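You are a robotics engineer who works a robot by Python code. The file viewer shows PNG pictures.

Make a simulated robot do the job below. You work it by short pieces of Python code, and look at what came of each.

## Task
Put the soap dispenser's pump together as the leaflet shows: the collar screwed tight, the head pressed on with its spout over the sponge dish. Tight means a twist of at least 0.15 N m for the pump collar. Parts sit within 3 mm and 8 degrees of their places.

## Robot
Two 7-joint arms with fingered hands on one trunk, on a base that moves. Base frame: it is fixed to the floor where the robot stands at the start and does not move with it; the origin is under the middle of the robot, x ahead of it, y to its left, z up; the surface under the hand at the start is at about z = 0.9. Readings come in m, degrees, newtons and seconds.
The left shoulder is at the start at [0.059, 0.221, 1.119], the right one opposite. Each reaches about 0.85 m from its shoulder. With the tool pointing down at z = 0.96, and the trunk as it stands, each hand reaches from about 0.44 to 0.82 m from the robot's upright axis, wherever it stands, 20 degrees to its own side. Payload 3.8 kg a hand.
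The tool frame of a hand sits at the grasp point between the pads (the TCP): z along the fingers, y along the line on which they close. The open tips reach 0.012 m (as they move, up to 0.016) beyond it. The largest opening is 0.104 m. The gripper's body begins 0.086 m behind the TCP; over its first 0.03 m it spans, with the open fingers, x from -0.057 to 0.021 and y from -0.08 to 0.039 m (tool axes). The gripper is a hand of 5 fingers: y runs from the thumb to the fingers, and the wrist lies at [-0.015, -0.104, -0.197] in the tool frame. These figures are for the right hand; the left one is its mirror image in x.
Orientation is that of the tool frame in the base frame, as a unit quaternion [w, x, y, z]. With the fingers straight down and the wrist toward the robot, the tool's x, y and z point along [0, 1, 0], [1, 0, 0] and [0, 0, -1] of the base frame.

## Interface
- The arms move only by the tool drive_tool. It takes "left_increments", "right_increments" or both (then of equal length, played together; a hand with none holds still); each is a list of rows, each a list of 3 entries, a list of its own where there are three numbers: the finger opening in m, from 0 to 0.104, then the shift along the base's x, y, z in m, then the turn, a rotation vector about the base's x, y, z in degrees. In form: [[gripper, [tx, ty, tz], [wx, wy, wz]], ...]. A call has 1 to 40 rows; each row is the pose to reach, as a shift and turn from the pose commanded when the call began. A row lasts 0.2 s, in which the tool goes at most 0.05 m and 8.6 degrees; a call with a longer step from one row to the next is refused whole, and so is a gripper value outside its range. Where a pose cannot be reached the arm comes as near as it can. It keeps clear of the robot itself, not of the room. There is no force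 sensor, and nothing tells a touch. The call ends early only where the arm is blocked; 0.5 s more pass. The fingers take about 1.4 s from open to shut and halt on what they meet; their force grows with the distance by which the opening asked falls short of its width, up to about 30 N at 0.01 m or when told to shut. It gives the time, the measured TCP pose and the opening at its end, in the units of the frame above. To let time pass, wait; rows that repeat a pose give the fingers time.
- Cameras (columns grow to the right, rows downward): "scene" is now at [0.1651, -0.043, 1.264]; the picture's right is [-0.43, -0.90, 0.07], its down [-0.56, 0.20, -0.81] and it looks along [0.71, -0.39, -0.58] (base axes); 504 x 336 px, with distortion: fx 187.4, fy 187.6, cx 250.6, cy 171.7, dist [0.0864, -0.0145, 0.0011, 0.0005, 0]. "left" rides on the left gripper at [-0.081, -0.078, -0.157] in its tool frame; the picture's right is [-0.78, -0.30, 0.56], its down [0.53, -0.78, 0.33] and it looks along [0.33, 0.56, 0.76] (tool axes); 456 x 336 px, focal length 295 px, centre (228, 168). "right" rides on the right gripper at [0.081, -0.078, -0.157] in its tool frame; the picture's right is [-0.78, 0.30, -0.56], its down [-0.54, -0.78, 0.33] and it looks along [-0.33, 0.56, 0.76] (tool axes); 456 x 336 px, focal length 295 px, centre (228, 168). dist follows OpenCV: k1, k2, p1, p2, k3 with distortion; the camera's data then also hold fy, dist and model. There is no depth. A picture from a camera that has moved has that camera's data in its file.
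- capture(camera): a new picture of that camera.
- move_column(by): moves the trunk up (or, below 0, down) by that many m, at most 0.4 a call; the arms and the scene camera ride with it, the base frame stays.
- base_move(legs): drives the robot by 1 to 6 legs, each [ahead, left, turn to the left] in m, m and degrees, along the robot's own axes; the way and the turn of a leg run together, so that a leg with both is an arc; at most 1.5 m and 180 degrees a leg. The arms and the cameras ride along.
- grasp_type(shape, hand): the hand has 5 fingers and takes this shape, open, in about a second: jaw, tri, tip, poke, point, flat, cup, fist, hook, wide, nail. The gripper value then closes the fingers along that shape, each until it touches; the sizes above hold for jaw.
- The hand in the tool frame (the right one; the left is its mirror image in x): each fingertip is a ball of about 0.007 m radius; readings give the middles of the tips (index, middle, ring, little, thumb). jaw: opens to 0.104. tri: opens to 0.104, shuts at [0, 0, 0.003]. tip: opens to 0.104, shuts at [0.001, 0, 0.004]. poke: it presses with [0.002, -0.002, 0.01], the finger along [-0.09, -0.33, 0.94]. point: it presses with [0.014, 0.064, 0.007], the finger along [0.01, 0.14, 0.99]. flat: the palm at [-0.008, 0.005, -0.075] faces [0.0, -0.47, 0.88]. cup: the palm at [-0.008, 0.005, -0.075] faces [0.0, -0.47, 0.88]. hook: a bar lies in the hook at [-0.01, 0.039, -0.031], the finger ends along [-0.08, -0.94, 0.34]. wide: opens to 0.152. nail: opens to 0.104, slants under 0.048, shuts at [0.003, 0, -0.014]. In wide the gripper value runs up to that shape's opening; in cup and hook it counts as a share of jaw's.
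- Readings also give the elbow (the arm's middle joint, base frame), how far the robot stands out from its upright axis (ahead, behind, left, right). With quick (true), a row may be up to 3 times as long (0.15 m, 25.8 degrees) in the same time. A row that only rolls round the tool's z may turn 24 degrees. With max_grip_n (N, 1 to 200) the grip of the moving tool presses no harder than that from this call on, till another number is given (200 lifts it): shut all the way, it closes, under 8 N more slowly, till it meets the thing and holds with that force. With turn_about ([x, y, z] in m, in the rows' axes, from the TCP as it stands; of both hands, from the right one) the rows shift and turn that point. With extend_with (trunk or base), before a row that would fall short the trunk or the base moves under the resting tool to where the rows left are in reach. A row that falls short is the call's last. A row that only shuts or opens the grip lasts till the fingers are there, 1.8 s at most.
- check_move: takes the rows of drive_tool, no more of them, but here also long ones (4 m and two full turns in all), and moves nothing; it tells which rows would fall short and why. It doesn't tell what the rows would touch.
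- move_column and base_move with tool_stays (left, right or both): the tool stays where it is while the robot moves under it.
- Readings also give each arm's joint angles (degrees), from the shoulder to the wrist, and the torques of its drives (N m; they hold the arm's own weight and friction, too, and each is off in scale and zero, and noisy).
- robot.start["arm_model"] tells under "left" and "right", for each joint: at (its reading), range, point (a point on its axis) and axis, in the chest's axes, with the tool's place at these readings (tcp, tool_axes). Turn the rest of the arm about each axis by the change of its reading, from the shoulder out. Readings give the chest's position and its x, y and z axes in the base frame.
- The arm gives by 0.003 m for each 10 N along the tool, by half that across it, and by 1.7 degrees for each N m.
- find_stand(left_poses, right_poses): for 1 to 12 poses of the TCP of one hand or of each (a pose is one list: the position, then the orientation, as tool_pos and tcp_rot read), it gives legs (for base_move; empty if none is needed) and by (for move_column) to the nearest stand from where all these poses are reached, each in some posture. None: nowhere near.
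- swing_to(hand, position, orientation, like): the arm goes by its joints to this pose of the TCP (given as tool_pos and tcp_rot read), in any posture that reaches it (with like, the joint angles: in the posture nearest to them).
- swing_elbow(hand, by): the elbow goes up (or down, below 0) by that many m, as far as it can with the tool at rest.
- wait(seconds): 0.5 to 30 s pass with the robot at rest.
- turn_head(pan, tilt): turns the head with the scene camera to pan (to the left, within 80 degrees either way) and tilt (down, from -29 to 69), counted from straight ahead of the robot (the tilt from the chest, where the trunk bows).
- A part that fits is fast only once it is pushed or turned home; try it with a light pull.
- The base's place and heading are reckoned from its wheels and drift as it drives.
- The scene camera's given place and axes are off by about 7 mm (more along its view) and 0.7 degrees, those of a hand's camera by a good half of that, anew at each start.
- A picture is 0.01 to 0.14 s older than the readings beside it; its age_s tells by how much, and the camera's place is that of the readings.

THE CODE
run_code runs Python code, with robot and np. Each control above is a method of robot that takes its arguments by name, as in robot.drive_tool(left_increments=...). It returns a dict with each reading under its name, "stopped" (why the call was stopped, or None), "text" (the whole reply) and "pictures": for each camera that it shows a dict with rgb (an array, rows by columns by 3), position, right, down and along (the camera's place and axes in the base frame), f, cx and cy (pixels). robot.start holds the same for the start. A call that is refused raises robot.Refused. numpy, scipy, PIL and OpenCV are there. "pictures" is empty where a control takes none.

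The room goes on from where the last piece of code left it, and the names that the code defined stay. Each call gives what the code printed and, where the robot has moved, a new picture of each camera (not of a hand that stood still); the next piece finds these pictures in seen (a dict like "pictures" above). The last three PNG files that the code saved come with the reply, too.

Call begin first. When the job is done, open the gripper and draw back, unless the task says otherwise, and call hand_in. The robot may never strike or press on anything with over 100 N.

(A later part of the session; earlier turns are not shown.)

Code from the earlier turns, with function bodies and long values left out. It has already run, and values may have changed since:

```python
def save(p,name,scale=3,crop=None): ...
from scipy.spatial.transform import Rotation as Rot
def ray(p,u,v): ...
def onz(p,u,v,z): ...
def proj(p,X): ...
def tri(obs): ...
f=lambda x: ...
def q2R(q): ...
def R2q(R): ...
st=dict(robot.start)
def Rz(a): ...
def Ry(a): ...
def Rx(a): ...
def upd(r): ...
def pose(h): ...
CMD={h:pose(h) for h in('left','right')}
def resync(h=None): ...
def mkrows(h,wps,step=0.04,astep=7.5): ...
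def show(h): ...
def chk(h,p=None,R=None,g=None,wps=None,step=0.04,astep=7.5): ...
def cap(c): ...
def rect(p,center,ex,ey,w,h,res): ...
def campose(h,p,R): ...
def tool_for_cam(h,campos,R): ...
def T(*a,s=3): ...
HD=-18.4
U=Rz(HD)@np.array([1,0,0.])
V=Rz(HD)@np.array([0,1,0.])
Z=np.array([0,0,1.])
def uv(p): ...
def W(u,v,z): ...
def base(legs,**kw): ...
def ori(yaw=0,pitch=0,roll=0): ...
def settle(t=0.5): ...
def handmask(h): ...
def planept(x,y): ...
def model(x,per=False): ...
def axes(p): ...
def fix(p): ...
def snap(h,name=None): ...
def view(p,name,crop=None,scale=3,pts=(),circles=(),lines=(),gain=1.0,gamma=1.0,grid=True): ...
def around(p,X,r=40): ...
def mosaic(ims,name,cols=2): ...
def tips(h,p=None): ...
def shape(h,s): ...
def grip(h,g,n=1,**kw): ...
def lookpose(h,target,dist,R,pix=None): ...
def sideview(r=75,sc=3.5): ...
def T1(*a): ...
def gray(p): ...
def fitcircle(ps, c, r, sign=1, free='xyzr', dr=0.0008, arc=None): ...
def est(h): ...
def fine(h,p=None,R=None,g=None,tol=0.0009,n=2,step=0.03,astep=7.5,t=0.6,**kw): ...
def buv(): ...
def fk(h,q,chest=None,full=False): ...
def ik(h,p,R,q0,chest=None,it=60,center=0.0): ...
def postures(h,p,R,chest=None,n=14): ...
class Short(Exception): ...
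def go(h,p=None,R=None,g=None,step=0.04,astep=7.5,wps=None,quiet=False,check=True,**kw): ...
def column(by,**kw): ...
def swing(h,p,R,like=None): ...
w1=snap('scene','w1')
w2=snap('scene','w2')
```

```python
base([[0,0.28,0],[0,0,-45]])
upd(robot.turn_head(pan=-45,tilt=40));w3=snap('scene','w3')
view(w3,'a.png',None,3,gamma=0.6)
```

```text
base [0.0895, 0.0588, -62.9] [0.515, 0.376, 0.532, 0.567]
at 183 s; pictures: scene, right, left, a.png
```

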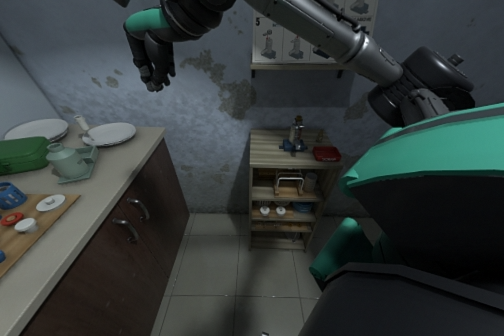

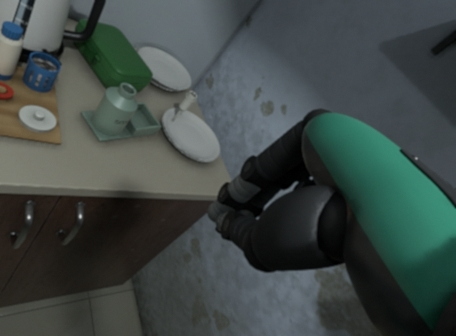

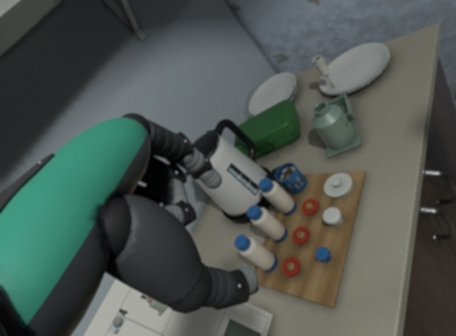

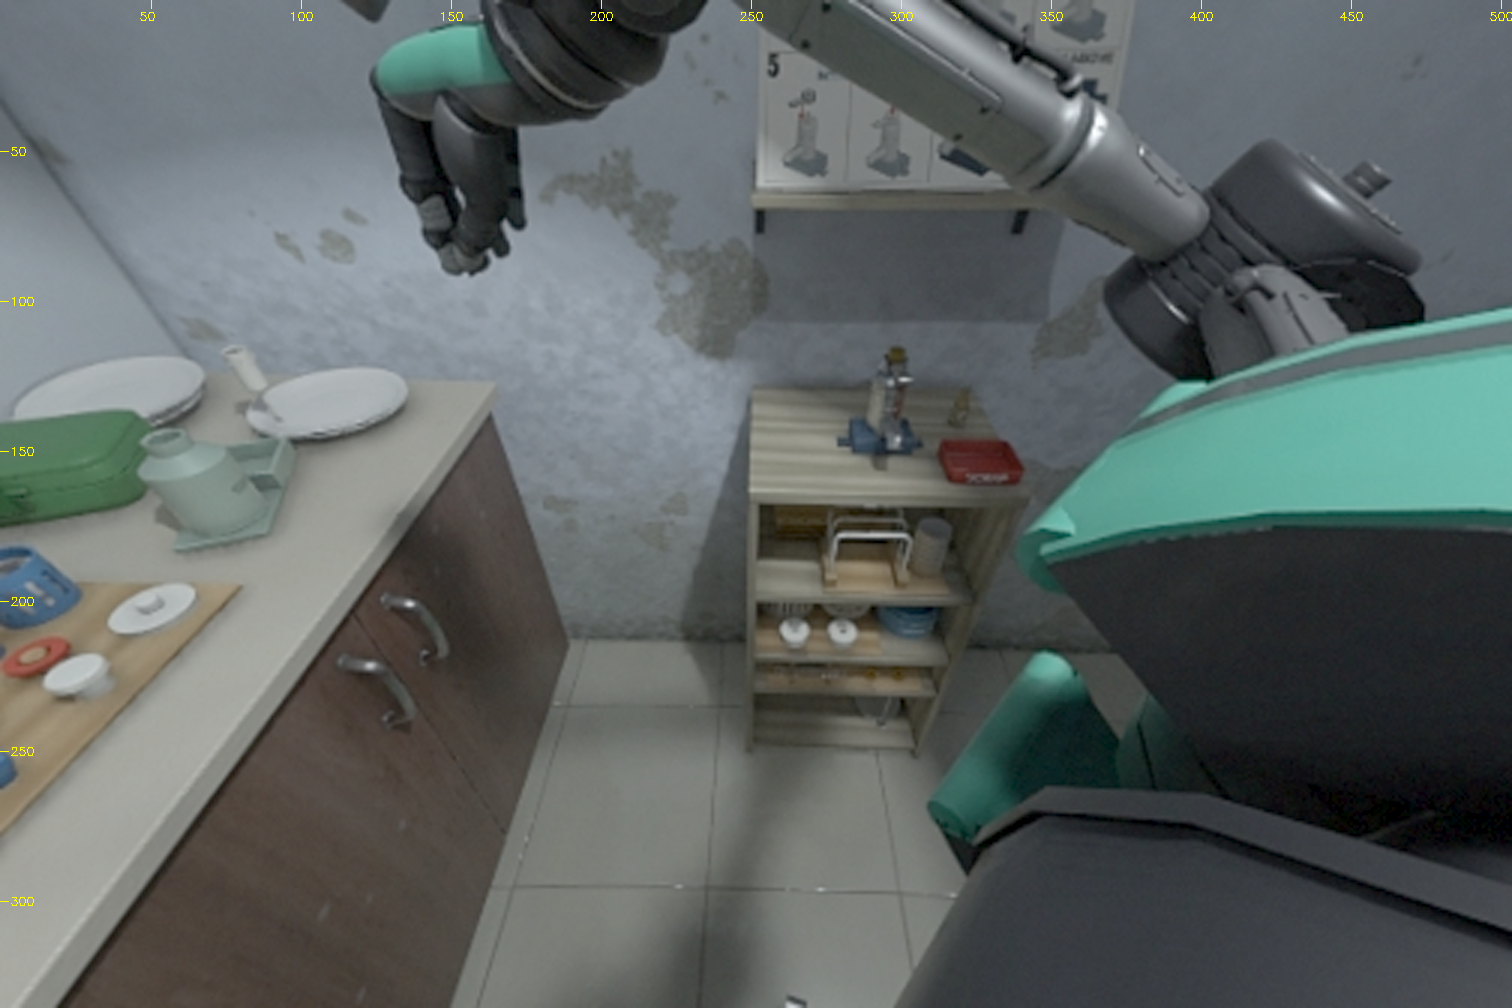

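```python
for n,a in(('rack FL foot',(249.5,250)),('rack FR foot',(305.5,252)),('wall',(220,213)),('cab corner',(189,215)),('cab toe',(152,330))):
    print(n,uv(onz(w3,*a,0)))
for z in (0.8,0.85,0.9): print(z,uv(onz(w3,250,164,z)),uv(onz(w3,343,165,z)),uv(onz(w3,251,130,z)))
print(uv(onz(w3,165,128,0.9)),uv(onz(w3,0,333,0.9)))
print(buv())
```

```text
rack FL foot [ 0.0647 -0.7157  0.    ]
rack FR foot [-0.3614 -0.7149  0.    ]
wall [ 0.3365 -1.0472  0.    ]
cab corner [ 0.6053 -1.0208  0.    ]
cab toe [ 0.6011 -0.2658  0.    ]
0.8 [ 0.0796 -0.7712  0.8   ] [-0.3975 -0.7824  0.8   ] [ 0.0782 -1.1256  0.8   ]
0.85 [ 0.0798 -0.7093  0.85  ] [-0.3581 -0.7196  0.85  ] [ 0.0785 -1.0347  0.85  ]
0.9 [ 0.08   -0.6475  0.9   ] [-0.3188 -0.6568  0.9   ] [ 0.0788 -0.9437  0.9   ]
[ 0.5383 -0.9325  0.9   ] [ 0.5535 -0.1096  0.9   ]
[  0.0664   0.084  -62.8   ]
at 183 s; pictures: none, as the robot has not moved
```

```python
base([[0,0,HD-st['robot x, y, heading'][2]]])
b=buv();base([[0.15-b[0],-0.27-b[1],0]])
b=buv();print(b)
upd(robot.turn_head(pan=-25,tilt=38))
p=snap('scene');view(p,'a.png',None,3,gamma=0.7);print(uv(st['right_elbow']))
```

```text
base [0.0919, 0.0594, -18.3] [0.515, 0.375, 0.532, 0.566]
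base [0.0594, -0.3019, -18.9] [0.515, 0.393, 0.534, 0.564]
[  0.1517  -0.2677 -18.9   ]
[ 0.2756 -0.7636  1.2814]
at 191 s; pictures: scene, right, left, a.png
```

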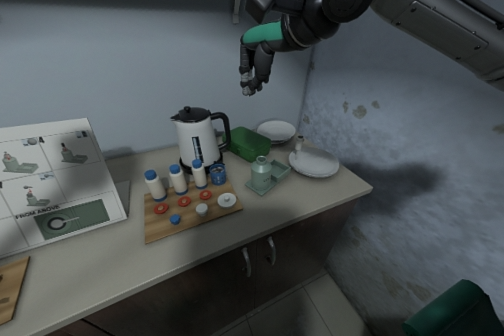

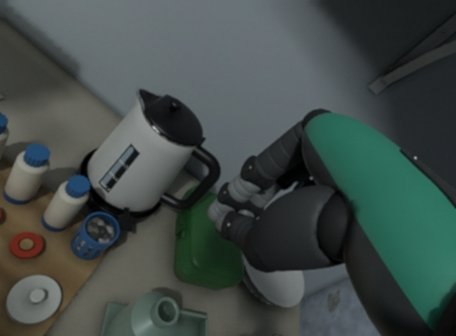

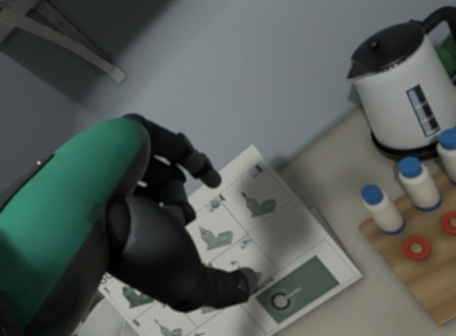

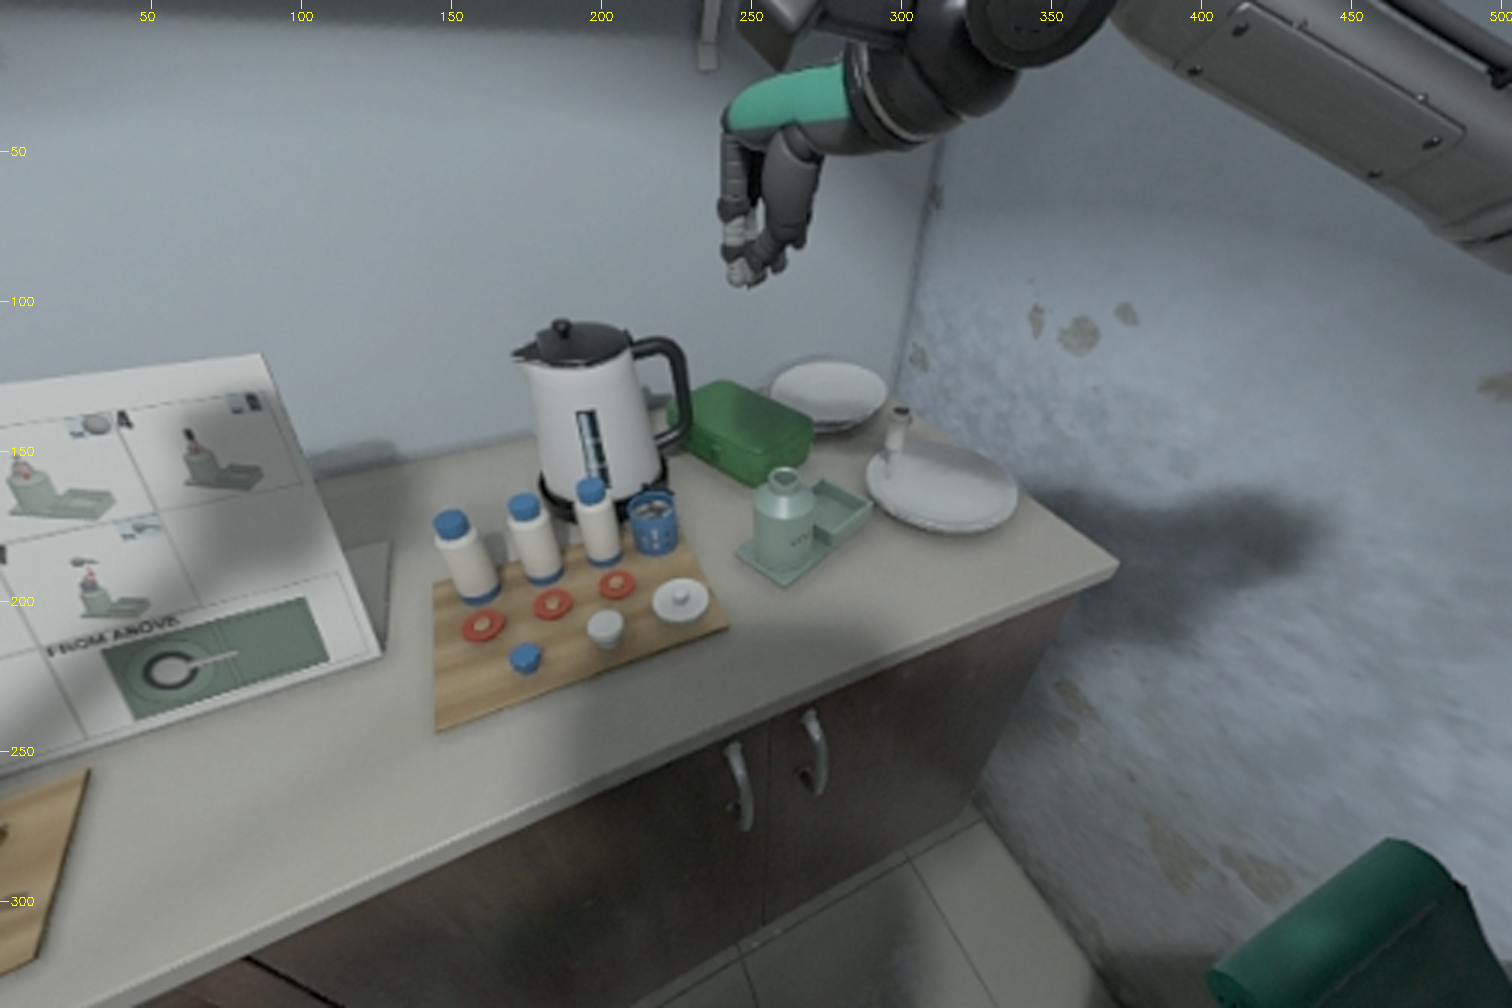

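```python
body0=W(0.755,-0.775,1.045);bot0=W(0.695,-0.567,1.04)
def multi(h,tg,views,pre,zmin=1.11):
    out=[]
    for i,(yaw,pit,rol,dist,pix) in enumerate(views):
        R=ori(yaw,pit,rol);p,c,d=lookpose(h,tg,dist,R,pix)
        if p[2]<zmin: print('low',i,uv(p));continue
        try: go(h,p,R,quiet=True)
        except Short as e: print(i,e);continue
        settle(0.7);out.append(snap(h,pre+str(i)));print(i,uv(p),'elbow',uv(st[h+'_elbow']),st[h+'_joint angles'])
    return out
for yaw,pit,rol,dist,pix in [(-10,0,0,0.28,(160,190)),(-40,25,0,0.3,(150,215)),(15,30,0,0.3,(150,220))]:
    R=ori(yaw,pit,rol);p,c,d=lookpose('right',body0,dist,R,pix);print(uv(p),uv(c),chk('right',p,R))
```

```text
[ 0.7108 -0.7947  1.1371] [ 0.649  -0.7022  1.2937] every row is in reach
[ 0.6873 -0.7428  1.1423] [ 0.6349 -0.5939  1.2518] every row is in reach
[ 0.6842 -0.811   1.1384] [ 0.5234 -0.7708  1.2357] every row is in reach
at 193 s; pictures: scene
```

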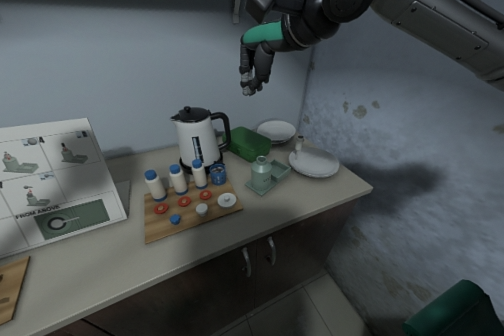

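```python
A=multi('right',bot0,[(0,0,0,0.28,(150,215))],'boA')
Bp=multi('right',body0,[(-10,0,0,0.28,(160,190)),(-40,25,0,0.3,(150,215)),(0,30,0,0.3,(150,220))],'bd')
A+=multi('right',bot0,[(10,30,0,0.28,(150,220)),(-35,10,0,0.27,(150,215))],'boB')
mosaic([view(p,None,None,1.15,gamma=0.8) for p in A+Bp],'a.png',3)
```

```text
0 [ 0.6772 -0.5899  1.1405] elbow [ 0.292  -0.7562  1.2569] [79.1, 70.8, -64.9, 104.7, 69.3, -72.2, 33.5]
0 [ 0.7108 -0.7947  1.1371] elbow [ 0.2837 -0.7591  1.2602] [78.4, 71.8, -62.0, 72.8, 75.6, -66.5, 9.4]
1 [ 0.6873 -0.7428  1.1423] elbow [ 0.2397 -0.7728  1.2584] [69.9, 81.3, -66.0, 110.7, 28.5, -72.8, 76.6]
2 [ 0.6773 -0.7914  1.1384] elbow [ 0.1634 -0.7808  1.2879] [61.5, 98.2, -65.1, 98.1, 91.5, -17.2, 2.1]
0 [ 0.6367 -0.5983  1.1207] elbow [ 0.1574 -0.7823  1.2835] [70.2, 98.8, -76.0, 127.9, 38.4, -24.1, 54.7]
1 [ 0.656  -0.5702  1.1274] elbow [ 0.3119 -0.7454  1.255 ] [80.8, 66.4, -73.0, 119.3, 42.5, -93.2, 82.4]
at 211 s; pictures: scene, right, a.png
```

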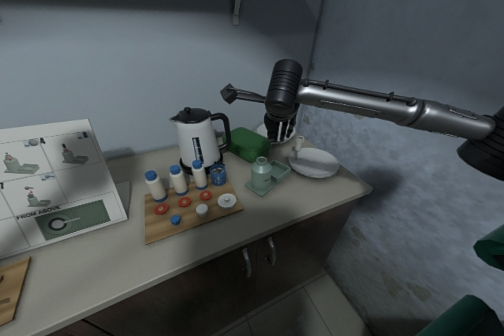

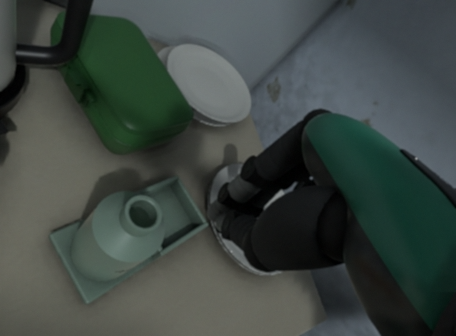

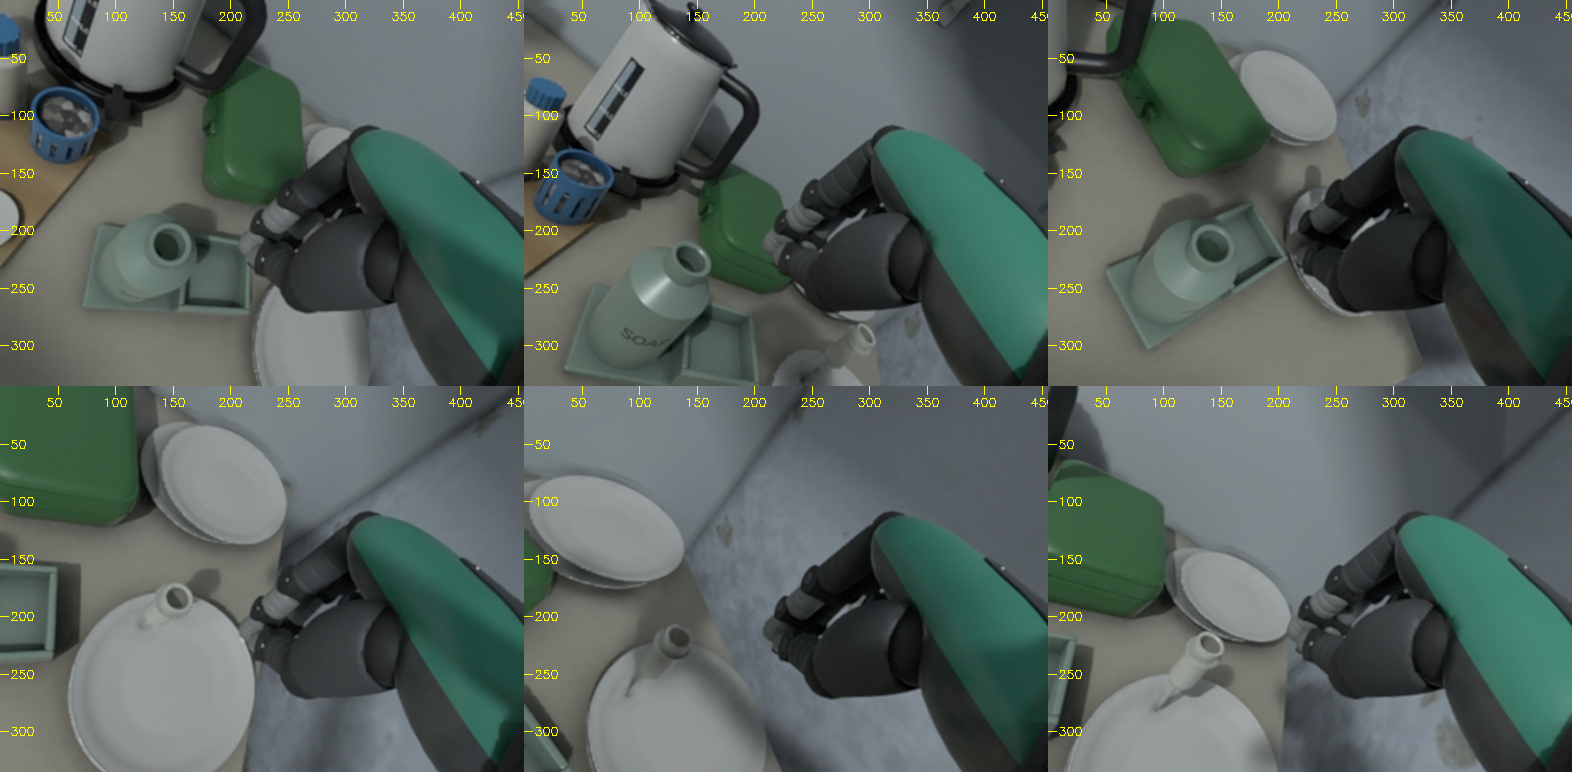

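```python
s_=1.15
def pk(x,y,c,r): return ((x-c*524)/s_,(y-r*386)/s_)
bot,e=T1((A[0],*pk(169,244,0,0)),(A[1],*pk(691,261,1,0)),(A[2],*pk(1211,244,2,0)));print(uv(bot),e)
bot,rb,q=fitcircle(A,bot,0.013,1);print('bottle',uv(bot),rb,q)
body,e=T1((Bp[0],*pk(177,598,0,1)),(Bp[1],*pk(675,637,1,1)),(Bp[2],*pk(1208,644,2,1)));print(uv(body),e)
body,rbo,q=fitcircle(Bp,body,0.01,1);print('body',uv(body),rbo,q)
ims=[view(p,None,around(p,bot-Z*0.015,36),7,circles=[(bot,rb),(bot,0.0175),(bot-Z*0.018,0.0175),(bot-Z*0.035,0.036)],gamma=0.8) for p in A]
ims+=[view(p,None,around(p,body-Z*0.04,36),7,circles=[(body,rbo),(body,0.013),(body-Z*0.012,0.0165),(body-Z*0.055,0.013),(body-Z*0.117,0.003)],gamma=0.8) for p in Bp]
mosaic(ims,'a.png',3)
```

```text
[ 0.704  -0.5719  1.0181] [0.001, 0.0008, 0.0005]
bottle [ 0.702  -0.5708  1.0222] 0.013261221670540153 0.799
[ 0.7669 -0.7766  1.0187] [0.0014, 0.0008, 0.0008]
body [ 0.7649 -0.7767  1.0223] 0.009545179225597559 0.719
at 211 s; pictures: a.png
```

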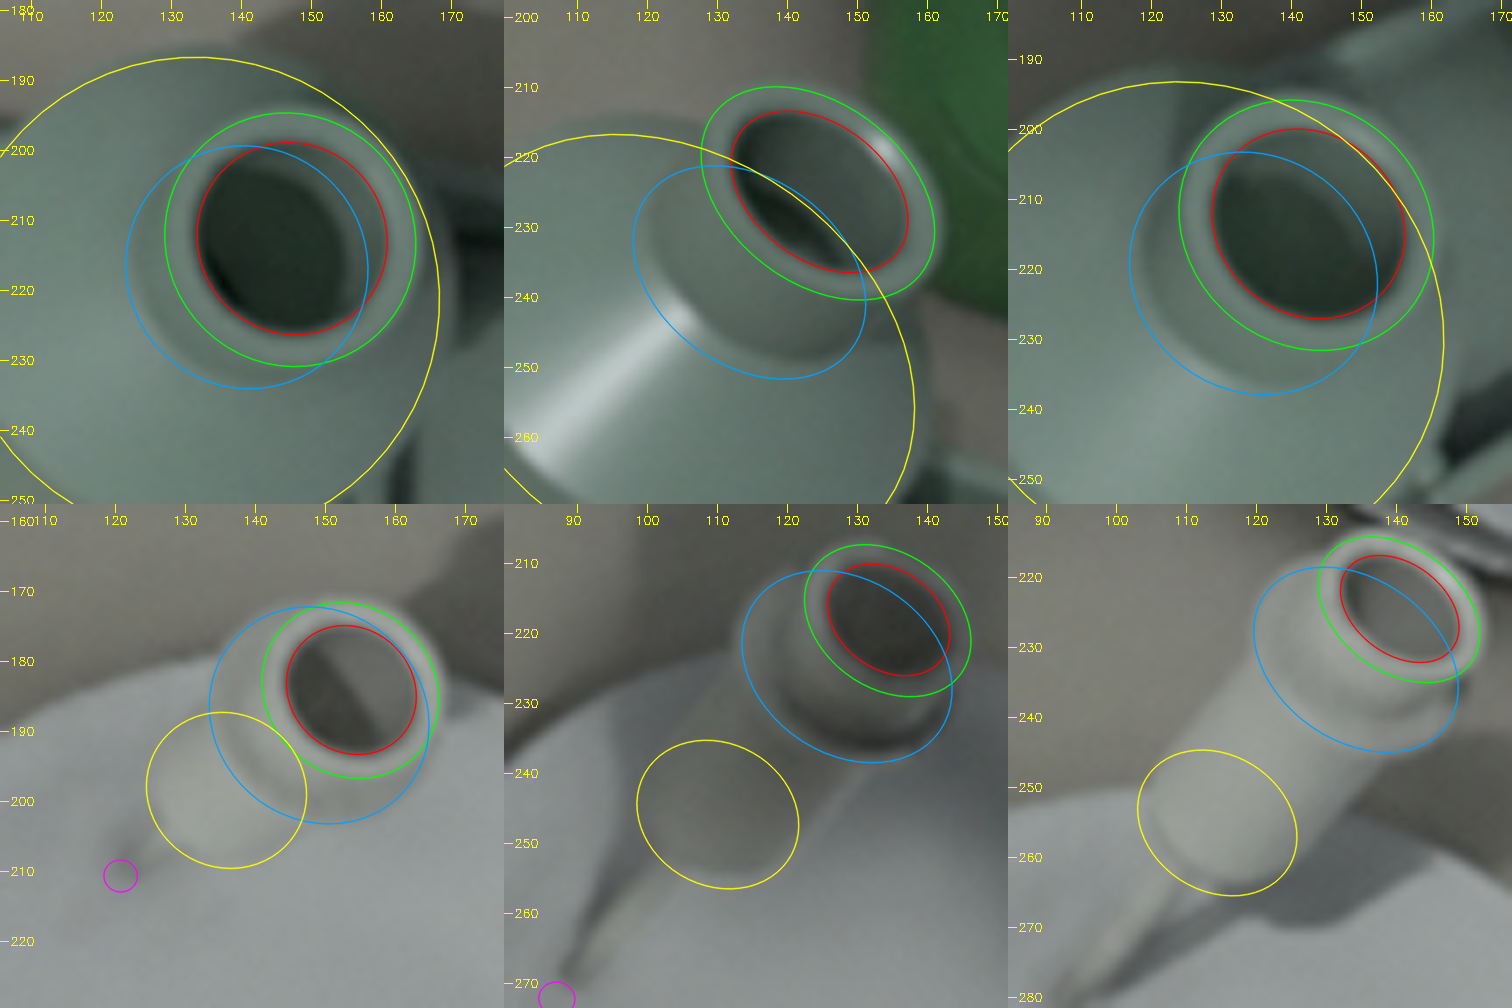

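```python
def elb():
    e=uv(st['right_elbow']);print('right elbow',e,'shelf dist',round(float(np.hypot(max(0,e[0]-0.075),max(0,e[1]+0.85))),3))
shape('right','tri');grip('right',0.05)
Rg=ori(-20,0,0)
p=fine('right',body+Z*0.045-Rg[:,1]*0.001,Rg);elb()
Bp.append(p)
b2_,r2,q=fitcircle([p],body,rbo,1,'xy');print((b2_-body)*1000,q)
view(p,'a.png',(120,130,320,320),5,circles=[(t,0.007,'v') for t in tips('right',p)]+[(body,rbo),(body-Z*0.012,0.0165),(body-Z*0.052,0.012),(body-Z*0.105,0.003)],gamma=0.7)
```

```text
tri 0.0982 [[0.0089, 0.0529, 0.0055], [-0.0089, 0.0573, 0.0039], [-0.0258, -0.0094, -0.0516], [-0.0356, -0.0097, -0.0568], [0.0001, -0.0523, 0.0033]]
right grip 0.0493 [[0.0089, 0.0317, 0.0034], [-0.0087, 0.031, 0.0043], [-0.0255, -0.0069, -0.0552], [-0.0369, -0.0094, -0.0614], [0.0001, -0.0338, 0.0028]] None
right t 220.3 at [ 0.7642 -0.777   1.0672] err [ 0.3 -0.7 -0.1] [-0.1 -0.  -0.1] grip 0.0491 q [79.7, 61.4, -71.9, 64.0, 66.8, -59.6, 24.8]
right elbow [ 0.3331 -0.731   1.2439] shelf dist 0.284
[-0.8475 -0.3282  0.    ] 0.796
at 220 s; pictures: scene, right, a.png
```

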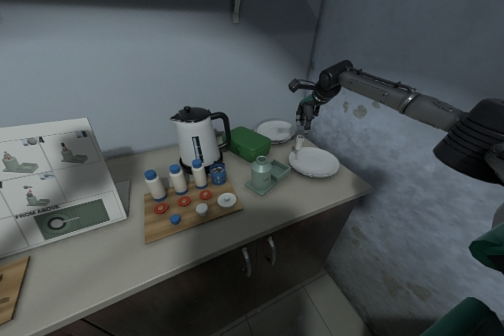

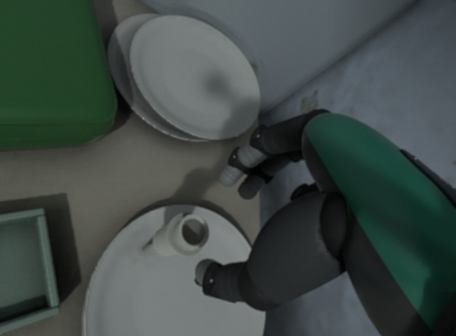

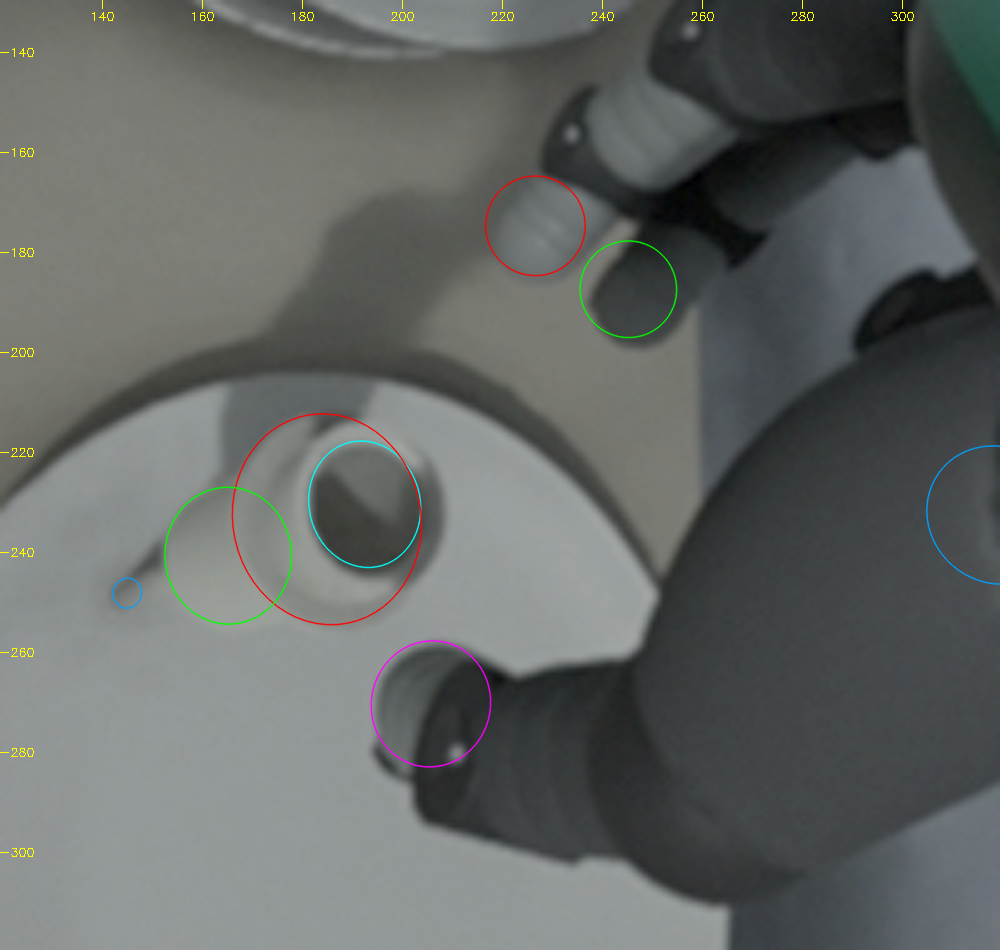

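```python
p=fine('right',body+Z*0.0005,Rg,step=0.012)
grip('right',0.036,2);settle();p=snap('right')
view(p,'a.png',(150,150,290,290),7,circles=[(t,0.007,'v') for t in tips('right',p)]+[(body,rbo),(body-Z*0.012,0.0165),(body-Z*0.052,0.012),(body-Z*0.105,0.003)],gamma=0.7)
```

```text
right t 225.1 at [ 0.7632 -0.7765  1.0228] err [-1.7  0.2  0. ] [ 0.3  0.3 -0.1] grip 0.0491 q [75.0, 60.5, -72.1, 62.6, 66.4, -55.0, 25.6]
right grip 0.0347 [[0.0088, 0.0255, 0.0038], [-0.009, 0.0244, 0.0036], [-0.0255, -0.0069, -0.0552], [-0.0359, -0.0085, -0.0615], [0.0007, -0.0258, 0.0031]] None
at 227 s; pictures: scene, right, a.png
```

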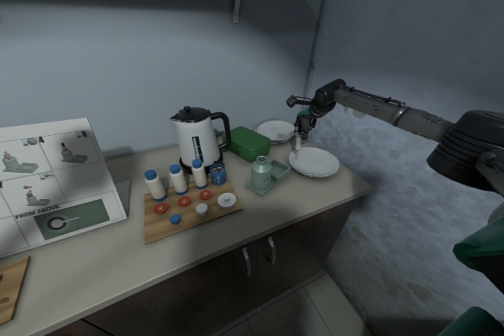

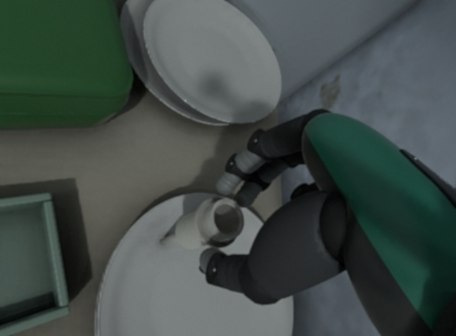

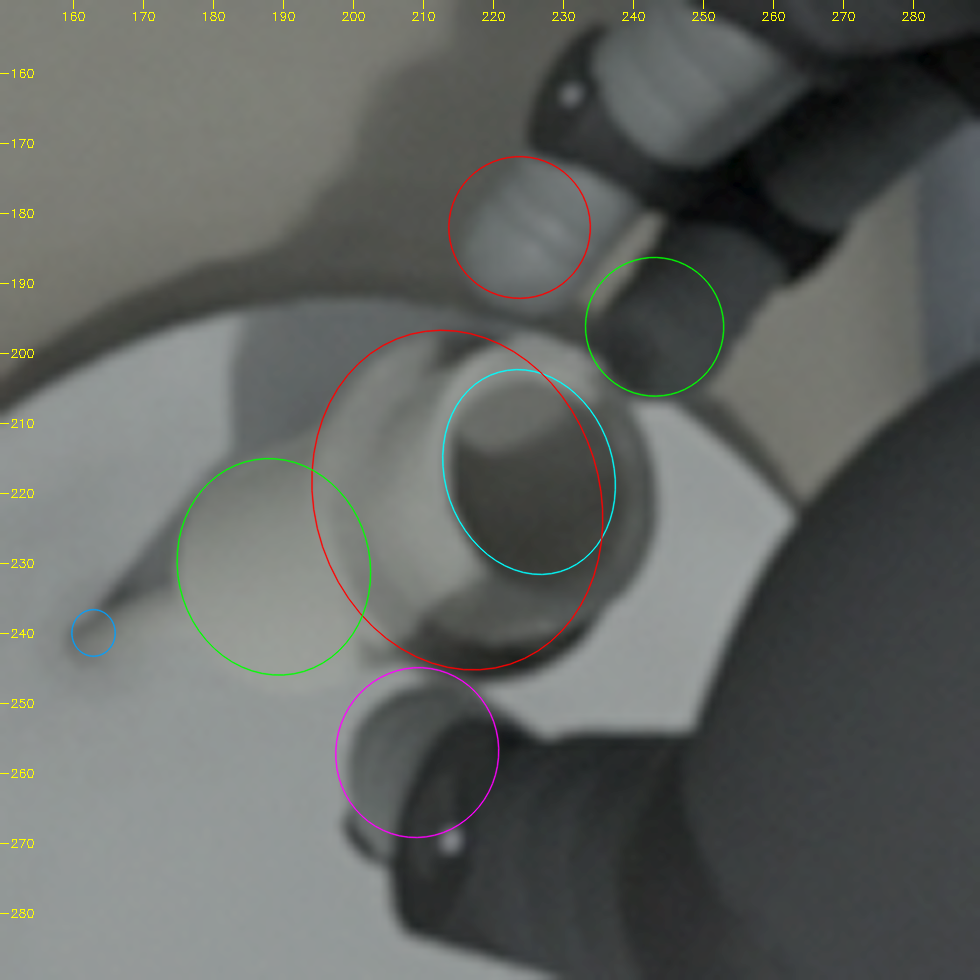

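```python
grip('right',0.0,1,max_grip_n=6);settle();p=snap('right')
im1=view(p,None,(140,150,280,290),5,circles=[(body,rbo),(body-Z*0.012,0.0165),(body-Z*0.052,0.012),(body-Z*0.105,0.003)],gamma=0.7)
print(st['right_grip_width'],st['right_fingertips'])
if st['right_grip_width']>0.012:
    go('right',CMD['right'][0]+Z*0.03,step=0.008);settle();p=snap('right');bb=p['tp']
    im2=view(p,None,(140,150,280,290),5,circles=[(bb,rbo),(bb-Z*0.012,0.0165),(bb-Z*0.052,0.012),(bb-Z*0.105,0.003)],gamma=0.7)
    mosaic([im1,im2],'a.png')
```

```text
right grip 0.0191 [[0.0096, 0.0159, 0.0041], [-0.009, 0.0178, 0.004], [-0.0247, -0.0074, -0.0631], [-0.0357, -0.0072, -0.0688], [-0.0006, -0.0189, 0.0037]] None
0.0191 [[0.0096, 0.0159, 0.0041], [-0.009, 0.0178, 0.004], [-0.0245, -0.006, -0.0637], [-0.0371, -0.0063, -0.0695], [-0.0006, -0.0189, 0.0037]]
right t 230.4 pos [ 0.4806 -0.9777  1.0523] err mm [-0.   0.7 -0.5] rot err [ 0.3  0.3 -0.2] grip 0.0189 q [77.5, 60.8, -70.7, 63.2, 66.4, -58.8, 24.6]
at 231 s; pictures: scene, right, a.png
```

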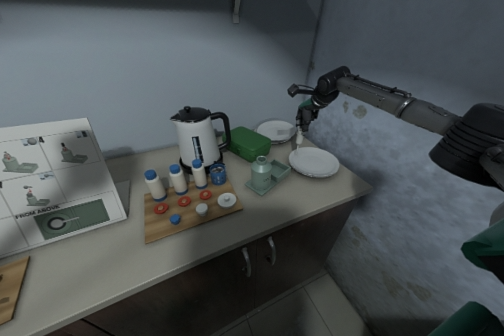

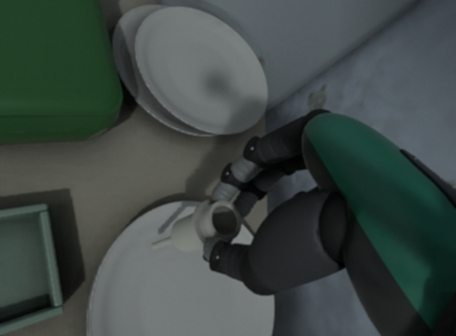

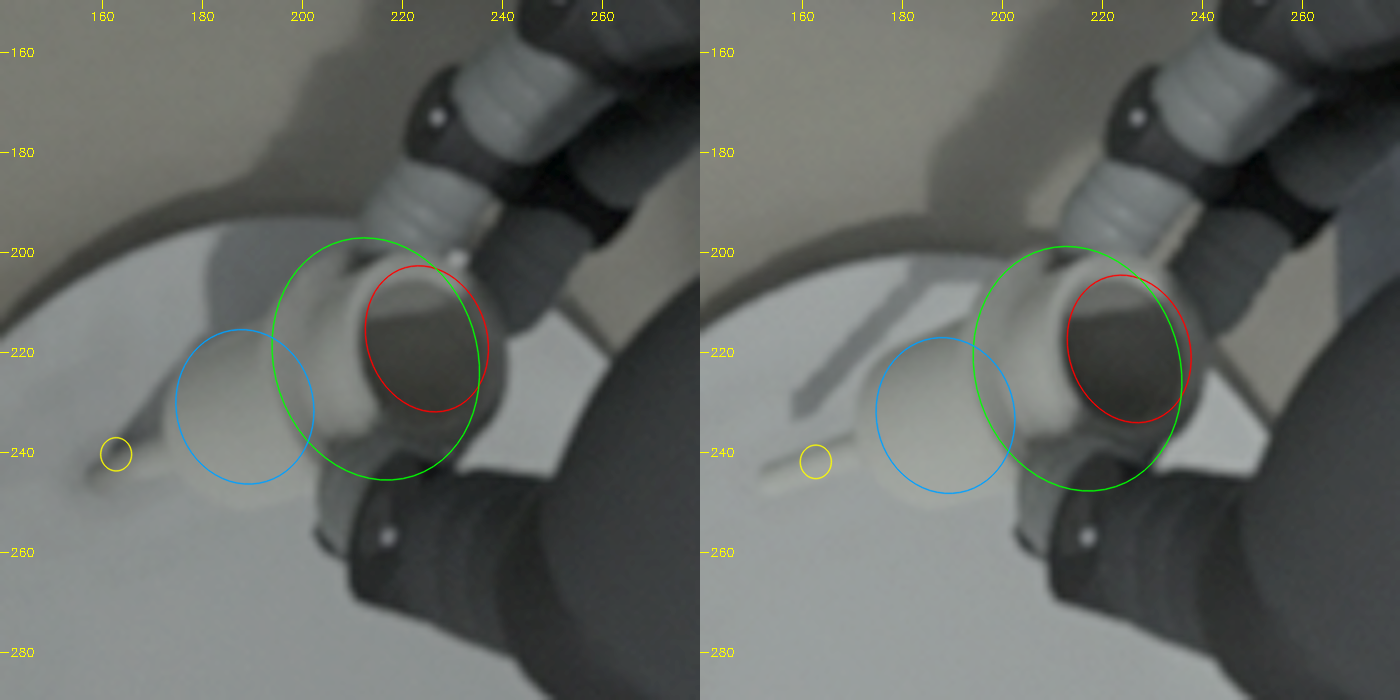

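```python
go('right',W(0.765,-0.777,1.16),step=0.02)
go('right',bot+Z*0.135,Rg,step=0.025);elb()
sc=snap('scene')
for n,(x,y),z in(('candle1',(150,174),1.02),('candle2',(174,167.5),1.02),('candle3',(197,162),1.02),('kettle base front',(201,175),0.9),('kettle base L',(180,162),0.9),('kettle base R',(223,158),0.9),('basket',(218,170),0.96)): print(n,uv(onz(sc,x,y,z)))
print('candle3',uv(T1((sc,197,162),(A[1],*pk(545,90,1,0)))[0]))
for yaw,pit in((-30,50),(-40,50),(-50,50),(-40,40)):
    R=ori(yaw,pit,0);p,c,d=lookpose('left',bot+Z*0.04,0.28,R);print(yaw,pit,'tcp',uv(p),'cam',uv(c),'d',uv(d),chk('left',p,R))
```

```text
right t 232.6 pos [ 0.4777 -0.9772  1.1583] err mm [-2.9  1.5 -1.7] rot err [ 0.3  0.3 -0.2] grip 0.0189 q [90.7, 59.7, -70.6, 61.6, 67.9, -71.1, 20.8]
right t 235.0 pos [ 0.4839 -0.7642  1.1565] err mm [-2.  -1.  -0.7] rot err [ 0.3  0.3 -0.2] grip 0.0189 q [89.3, 61.0, -72.2, 101.2, 60.4, -85.7, 57.0]
right elbow [ 0.336  -0.7322  1.2694] shelf dist 0.286
candle1 [ 0.7804 -0.2245  1.02  ]
candle2 [ 0.7842 -0.2935  1.02  ]
candle3 [ 0.784  -0.3662  1.02  ]
kettle base front [ 0.8564 -0.379   0.9   ]
kettle base L [ 0.9789 -0.318   0.9   ]
kettle base R [ 0.9321 -0.4981  0.9   ]
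basket [ 0.787  -0.4341  0.96  ]
candle3 [ 0.7931 -0.3672  1.0111]
-30 50 tcp [ 0.6473 -0.463   1.084 ] cam [ 0.4577 -0.4491  1.1249] d [ 0.8723 -0.4346 -0.224 ] left hand would fall short: row 11 (row 11: joint 2, 5 at its end (1 is at the shoulder); short by 0.039 m and 4.0 degrees; another posture of the arm reaches the last pose; with extend_with the robot looks for a place from which the rows are in reach)
-40 50 tcp [ 0.6668 -0.4552  1.084 ] cam [ 0.4826 -0.4085  1.1249] d [ 0.7836 -0.5794 -0.224 ] left hand would fall short: row 7, 8, 9, 10, 11 (row 7: joint 5 at its end (1 is at the shoulder); short by 0.007 m and 1.0 degrees; another posture of the arm reaches the last pose; with extend_with the robot looks for a place from which the rows are in reach)
-50 50 tcp [ 0.6874 -0.4508  1.084 ] cam [ 0.5141 -0.3729  1.1249] d [ 0.6711 -0.7067 -0.224 ] every row is in reach
-40 40 tcp [ 0.6709 -0.4586  1.1013] cam [ 0.4941 -0.4182  1.1713] d [ 0.7425 -0.5449 -0.3895] left hand would fall short: row 10, 11 (row 10: joint 5 at its end (1 is at the shoulder); short by 0.039 m and 3.0 degrees; another posture of the arm reaches the last pose; with extend_with the robot looks for a place from which the rows are in reach)
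at 235 s; pictures: scene, right
```

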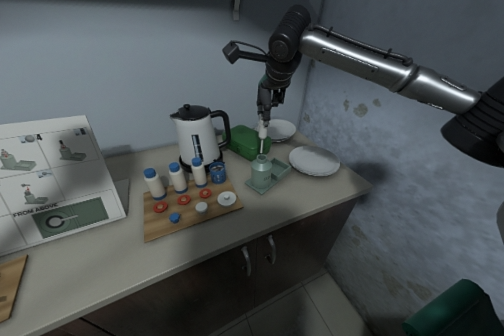

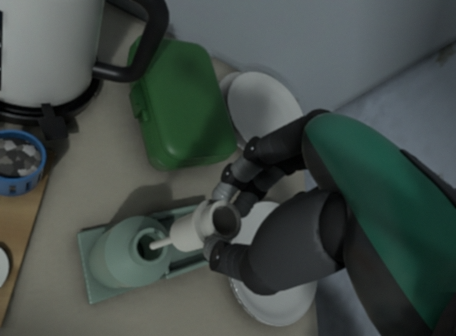

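```python
Rv=ori(-50,50,0);pv,c,d=lookpose('left',bot+Z*0.04,0.28,Rv)
for n,p,R in(('view',pv,Rv),('bottle -50',bot+Z*0.04,ori(-50,0,0)),('bottle -30 p20',bot+Z*0.04,ori(-30,20,0)),('ball',W(0.596,0.248,0.925),ori(20,0,0)),('collar',W(0.675,0.176,0.925),ori(10,0,0))):
    print(n)
    for q,m,el in postures('left',p,R)[:4]: print('  ',q.round(),round(m),uv(el))
print(st['left_joint angles'])
```

```text
view
   [ 67.  21. -84.  94. -19. -22.  87.] 44 [0.4324 0.0294 1.1523]
   [ 54.  18. -68.  94.  -1. -20.  54.] 41 [0.405  0.0154 1.0984]
   [ 44.  13. -57.  94.  15. -21.  27.] 36 [ 0.3791 -0.0067  1.0622]
   [ 31.   1. -40.  94.  31. -28.  -9.] 24 [ 0.333  -0.0606  1.0217]
bottle -50
bottle -30 p20
   [ 78. -20. -81.  52.  27. -52.  55.] 3 [ 0.4307 -0.1749  1.2075]
ball
   [ 28.  92. -51. 100.  57. -35.  50.] 44 [0.1965 0.2458 1.2647]
   [ 57.  92. -80. 100.  56. -36.  49.] 44 [0.1944 0.2459 1.2602]
   [-17.  66.  13. 100.  49. -54.  30.] 44 [0.1649 0.2228 1.152 ]
   [-21. 103. -12. 100.  57. -26.  62.] 44 [0.225  0.2385 1.3136]
collar
   [ 35.  72. -46.  91.  55. -47.  34.] 53 [0.2513 0.2249 1.1884]
   [ 63.  76. -79.  91.  59. -41.  40.] 53 [0.262  0.2298 1.2249]
   [ 19.  63. -21.  91.  49. -55.  26.] 53 [0.2427 0.2082 1.1401]
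   [ 19.  20.  20.  92.  19. -77.  -9.] 38 [0.2783 0.0618 1.016 ]
[90.0, 57.3, -49.6, 124.9, -115.5, 88.5, -130.0]
at 235 s; pictures: none, as the robot has not moved
```

```python
grip('left',0.0)
pt=W(0.62,-0.16,1.25);Rt=ori(-35,40,0)
q,e,m,el=ik('left',pt,Rt,[67,21,-84,94,-19,-22,87],center=0.1);print(q,e,m,uv(el))
swing('left',pt,Rt,q)
go('left',wps=[(pv+Z*0.06-U*0.03+V*0.05,Rv,None),(pv,Rv,None)]);settle()
pl=snap('left');pr=snap('right')
tp=pr['tp']
view(pl,'a.png',(228,20,456,260),4,circles=[(tp,rbo),(tp-Z*0.012,0.0165),(tp-Z*0.052,0.012),(tp-Z*0.105,0.003),(bot,rb),(bot,0.0178)],gamma=0.7)
```

```text
left grip 0.0001 [[-0.0018, 0.0037, 0.0035], [0.0088, -0.0038, -0.0479], [0.0256, -0.0069, -0.0561], [0.035, -0.0077, -0.0612], [-0.0003, -0.0087, 0.0036]] None
[ 98.1457  77.5286 -82.6393 134.9663  52.5942 -31.6447  48.6963] 3.6669517316192165e-16 9.03371971991345 [0.2653 0.2317 1.2811]
swing err [-0.0002  0.0008  0.0007]
left t 242.0 pos [ 0.5376 -0.3467  1.2507] err mm [0. 0. 0.] rot err [0. 0. 0.] grip 0.0001 q [88.9, 77.2, -74.4, 135.0, 51.8, -32.3, 47.6]
left t 244.6 pos [ 0.509  -0.6455  1.084 ] err mm [-1.  -0.7 -0. ] rot err [ 0.2 -0.1  0.2] grip 0.0001 q [56.9, 18.7, -73.0, 93.0, -8.5, -19.9, 65.1]
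at 245 s; pictures: scene, left, a.png
```

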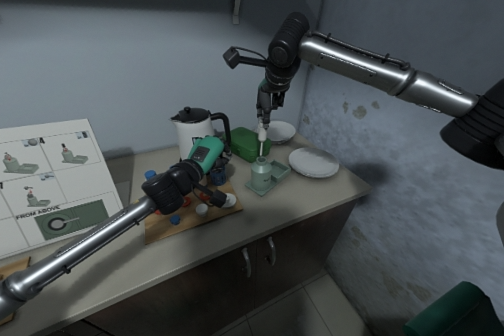

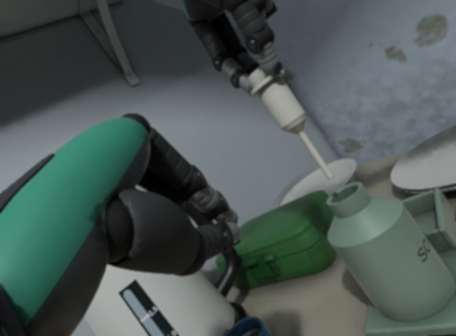

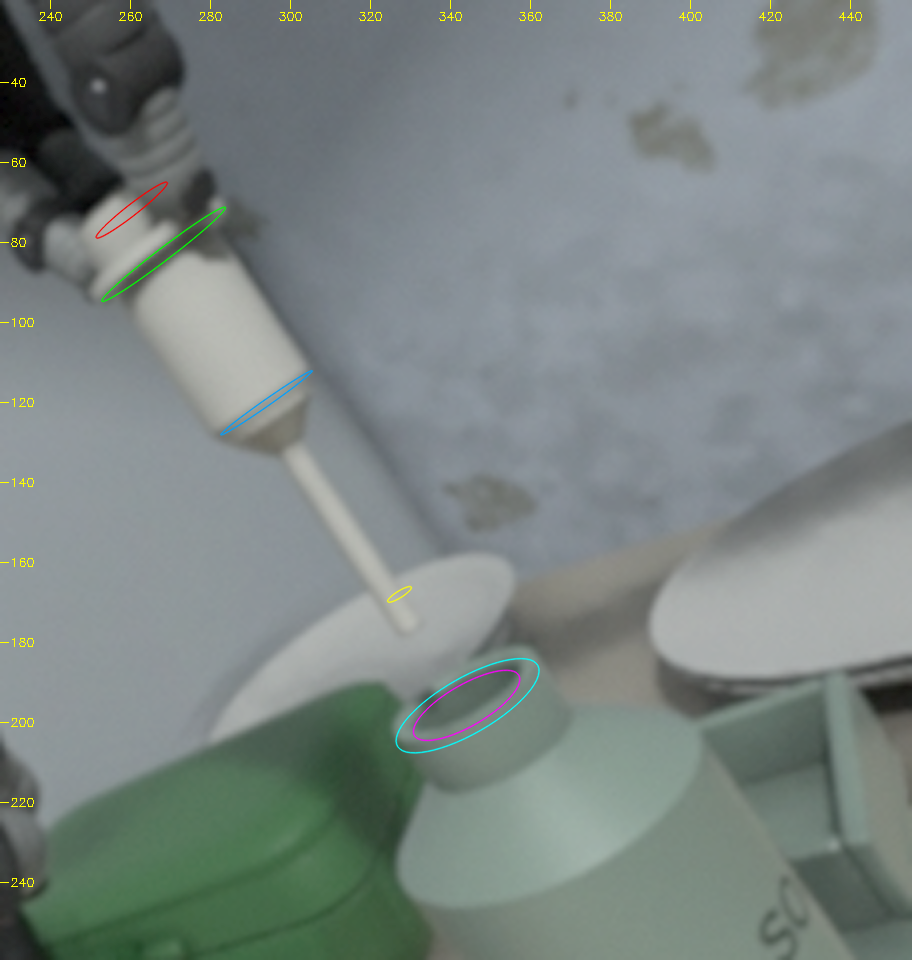

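```python
bot2,rb2,q=fitcircle(A+[pl,pr],bot,rb,1);print(uv(bot2),rb2,q)
mosaic([view(pr,None,(125,180,255,280),6,circles=[(bot2,rb2)],gamma=0.7),view(pl,None,(235,55,365,215),5,circles=[(bot2,rb2)],gamma=0.7)],'a.png')
```

```text
[ 0.7008 -0.5703  1.0239] 0.01323360163564924 0.662
at 245 s; pictures: a.png
```

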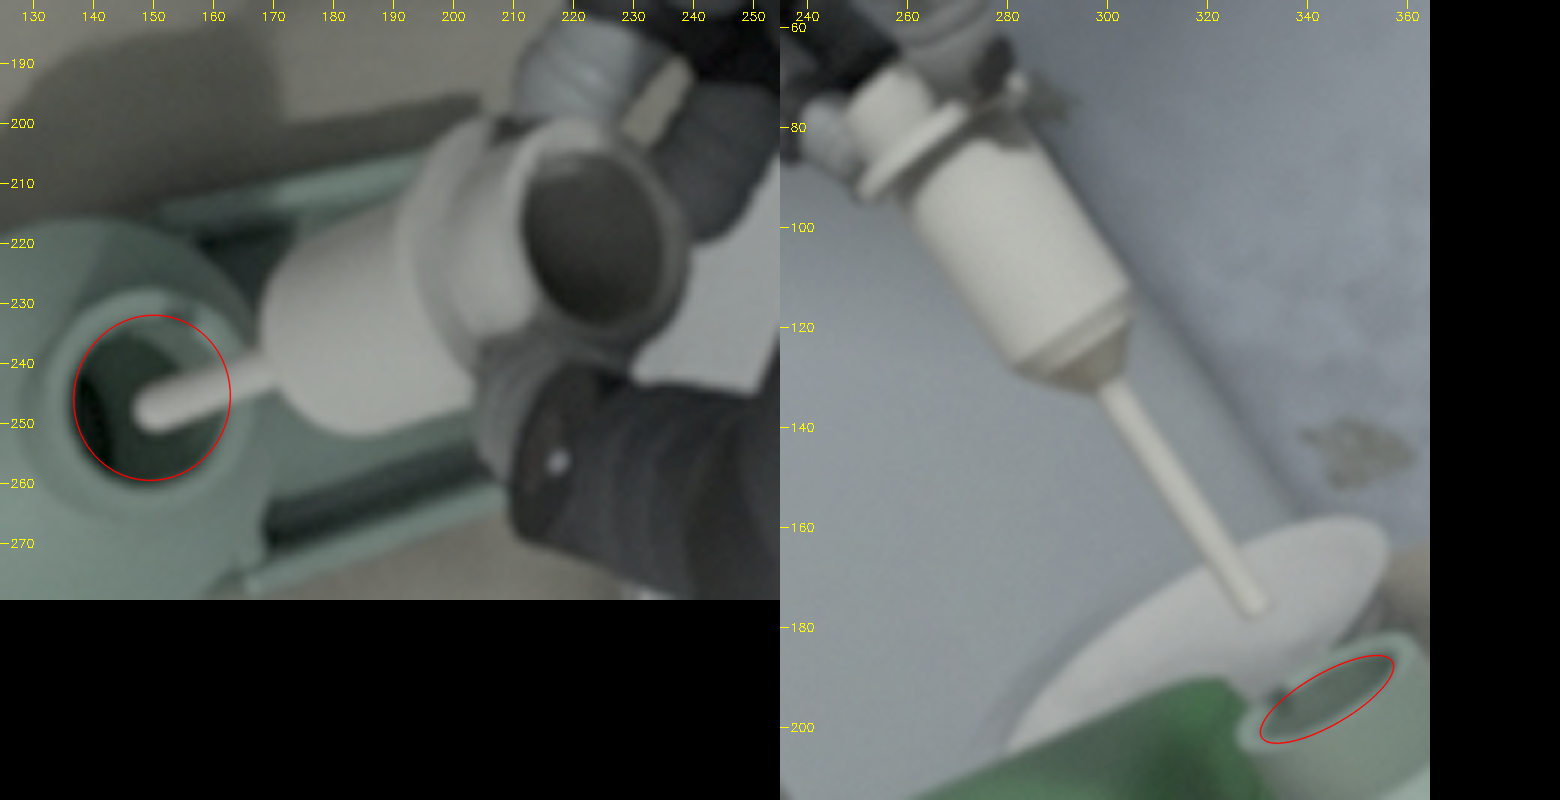

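```python
tipb,e=T1((pr,150.3,247.8),(pl,329.8,176.3));print(uv(tipb),e)
topb,e=T1((pr,223.2,219.2),(pl,258.3,70.5));print(uv(topb),e)
mo,e=T1((pr,149.3,246.6),(pl,343.6,194));print(uv(mo),e)
ax=(topb-tipb);print('len',np.linalg.norm(ax));ax/=np.linalg.norm(ax);print(uv(ax),np.degrees(np.arccos(ax[2])))
print('tcp',uv(pr['tp']),proj(pl,topb-ax*0.052))
```

```text
[ 0.6948 -0.5627  1.0475] [0.0002, 0.0002]
[ 0.6993 -0.5694  1.159 ] [0.0004, 0.0004]
[ 0.6996 -0.5693  1.0247] [0.0, 0.0]
len 0.11171194527998328
[ 0.0399 -0.0599  0.9974] 4.125680635864608
tcp [ 0.7004 -0.5721  1.1572] [291.3207 120.0143]
at 245 s; pictures: none, as the robot has not moved
```

```python
def align(a,b):
    v=np.cross(a,b);s=np.linalg.norm(v)
    return np.eye(3) if s<1e-9 else Rot.from_rotvec(v/s*np.arctan2(s,np.dot(a,b))).as_matrix()
bot=0.5*(mo+bot2)
held_top=pr['tR'].T@(topb-pr['tp']);held_ax=pr['tR'].T@ax
Ri=align(ax,Z)@pr['tR']
def place(h,point_tool,target,R,**kw): return fine(h,np.array(target)-R@point_tool,R,**kw)
place('right',held_top,bot+Z*0.125,Ri)
pr=place('right',held_top,bot+Z*0.068,Ri,step=0.012);pl=snap('left')
def bodyc(p):
    t=p['tp']+p['tR']@held_top;a=p['tR']@held_ax
    return [(t,rbo,a),(t-a*0.012,0.0165,a),(t-a*0.054,0.012,a),(bot,rb),(bot,0.0178)]
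mosaic([view(pr,None,(140,180,260,280),6,circles=bodyc(pr),gamma=0.7),view(pl,None,(275,110,395,230),6,circles=bodyc(pr),gamma=0.7)],'a.png')
```

```text
right t 249.5 at [ 0.7019 -0.5725  1.1477] err [ 0.5  0.1 -0. ] [ 0.1 -0.   0. ] grip 0.0188 q [87.0, 61.6, -73.3, 104.2, 54.8, -84.2, 59.3]
right t 253.3 at [ 0.7013 -0.5733  1.0903] err [-0.2 -0.7 -0.5] [ 0.1 -0.  -0. ] grip 0.0185 q [80.8, 62.7, -75.3, 105.5, 50.0, -78.7, 62.9]
at 253 s; pictures: scene, right, a.png
```

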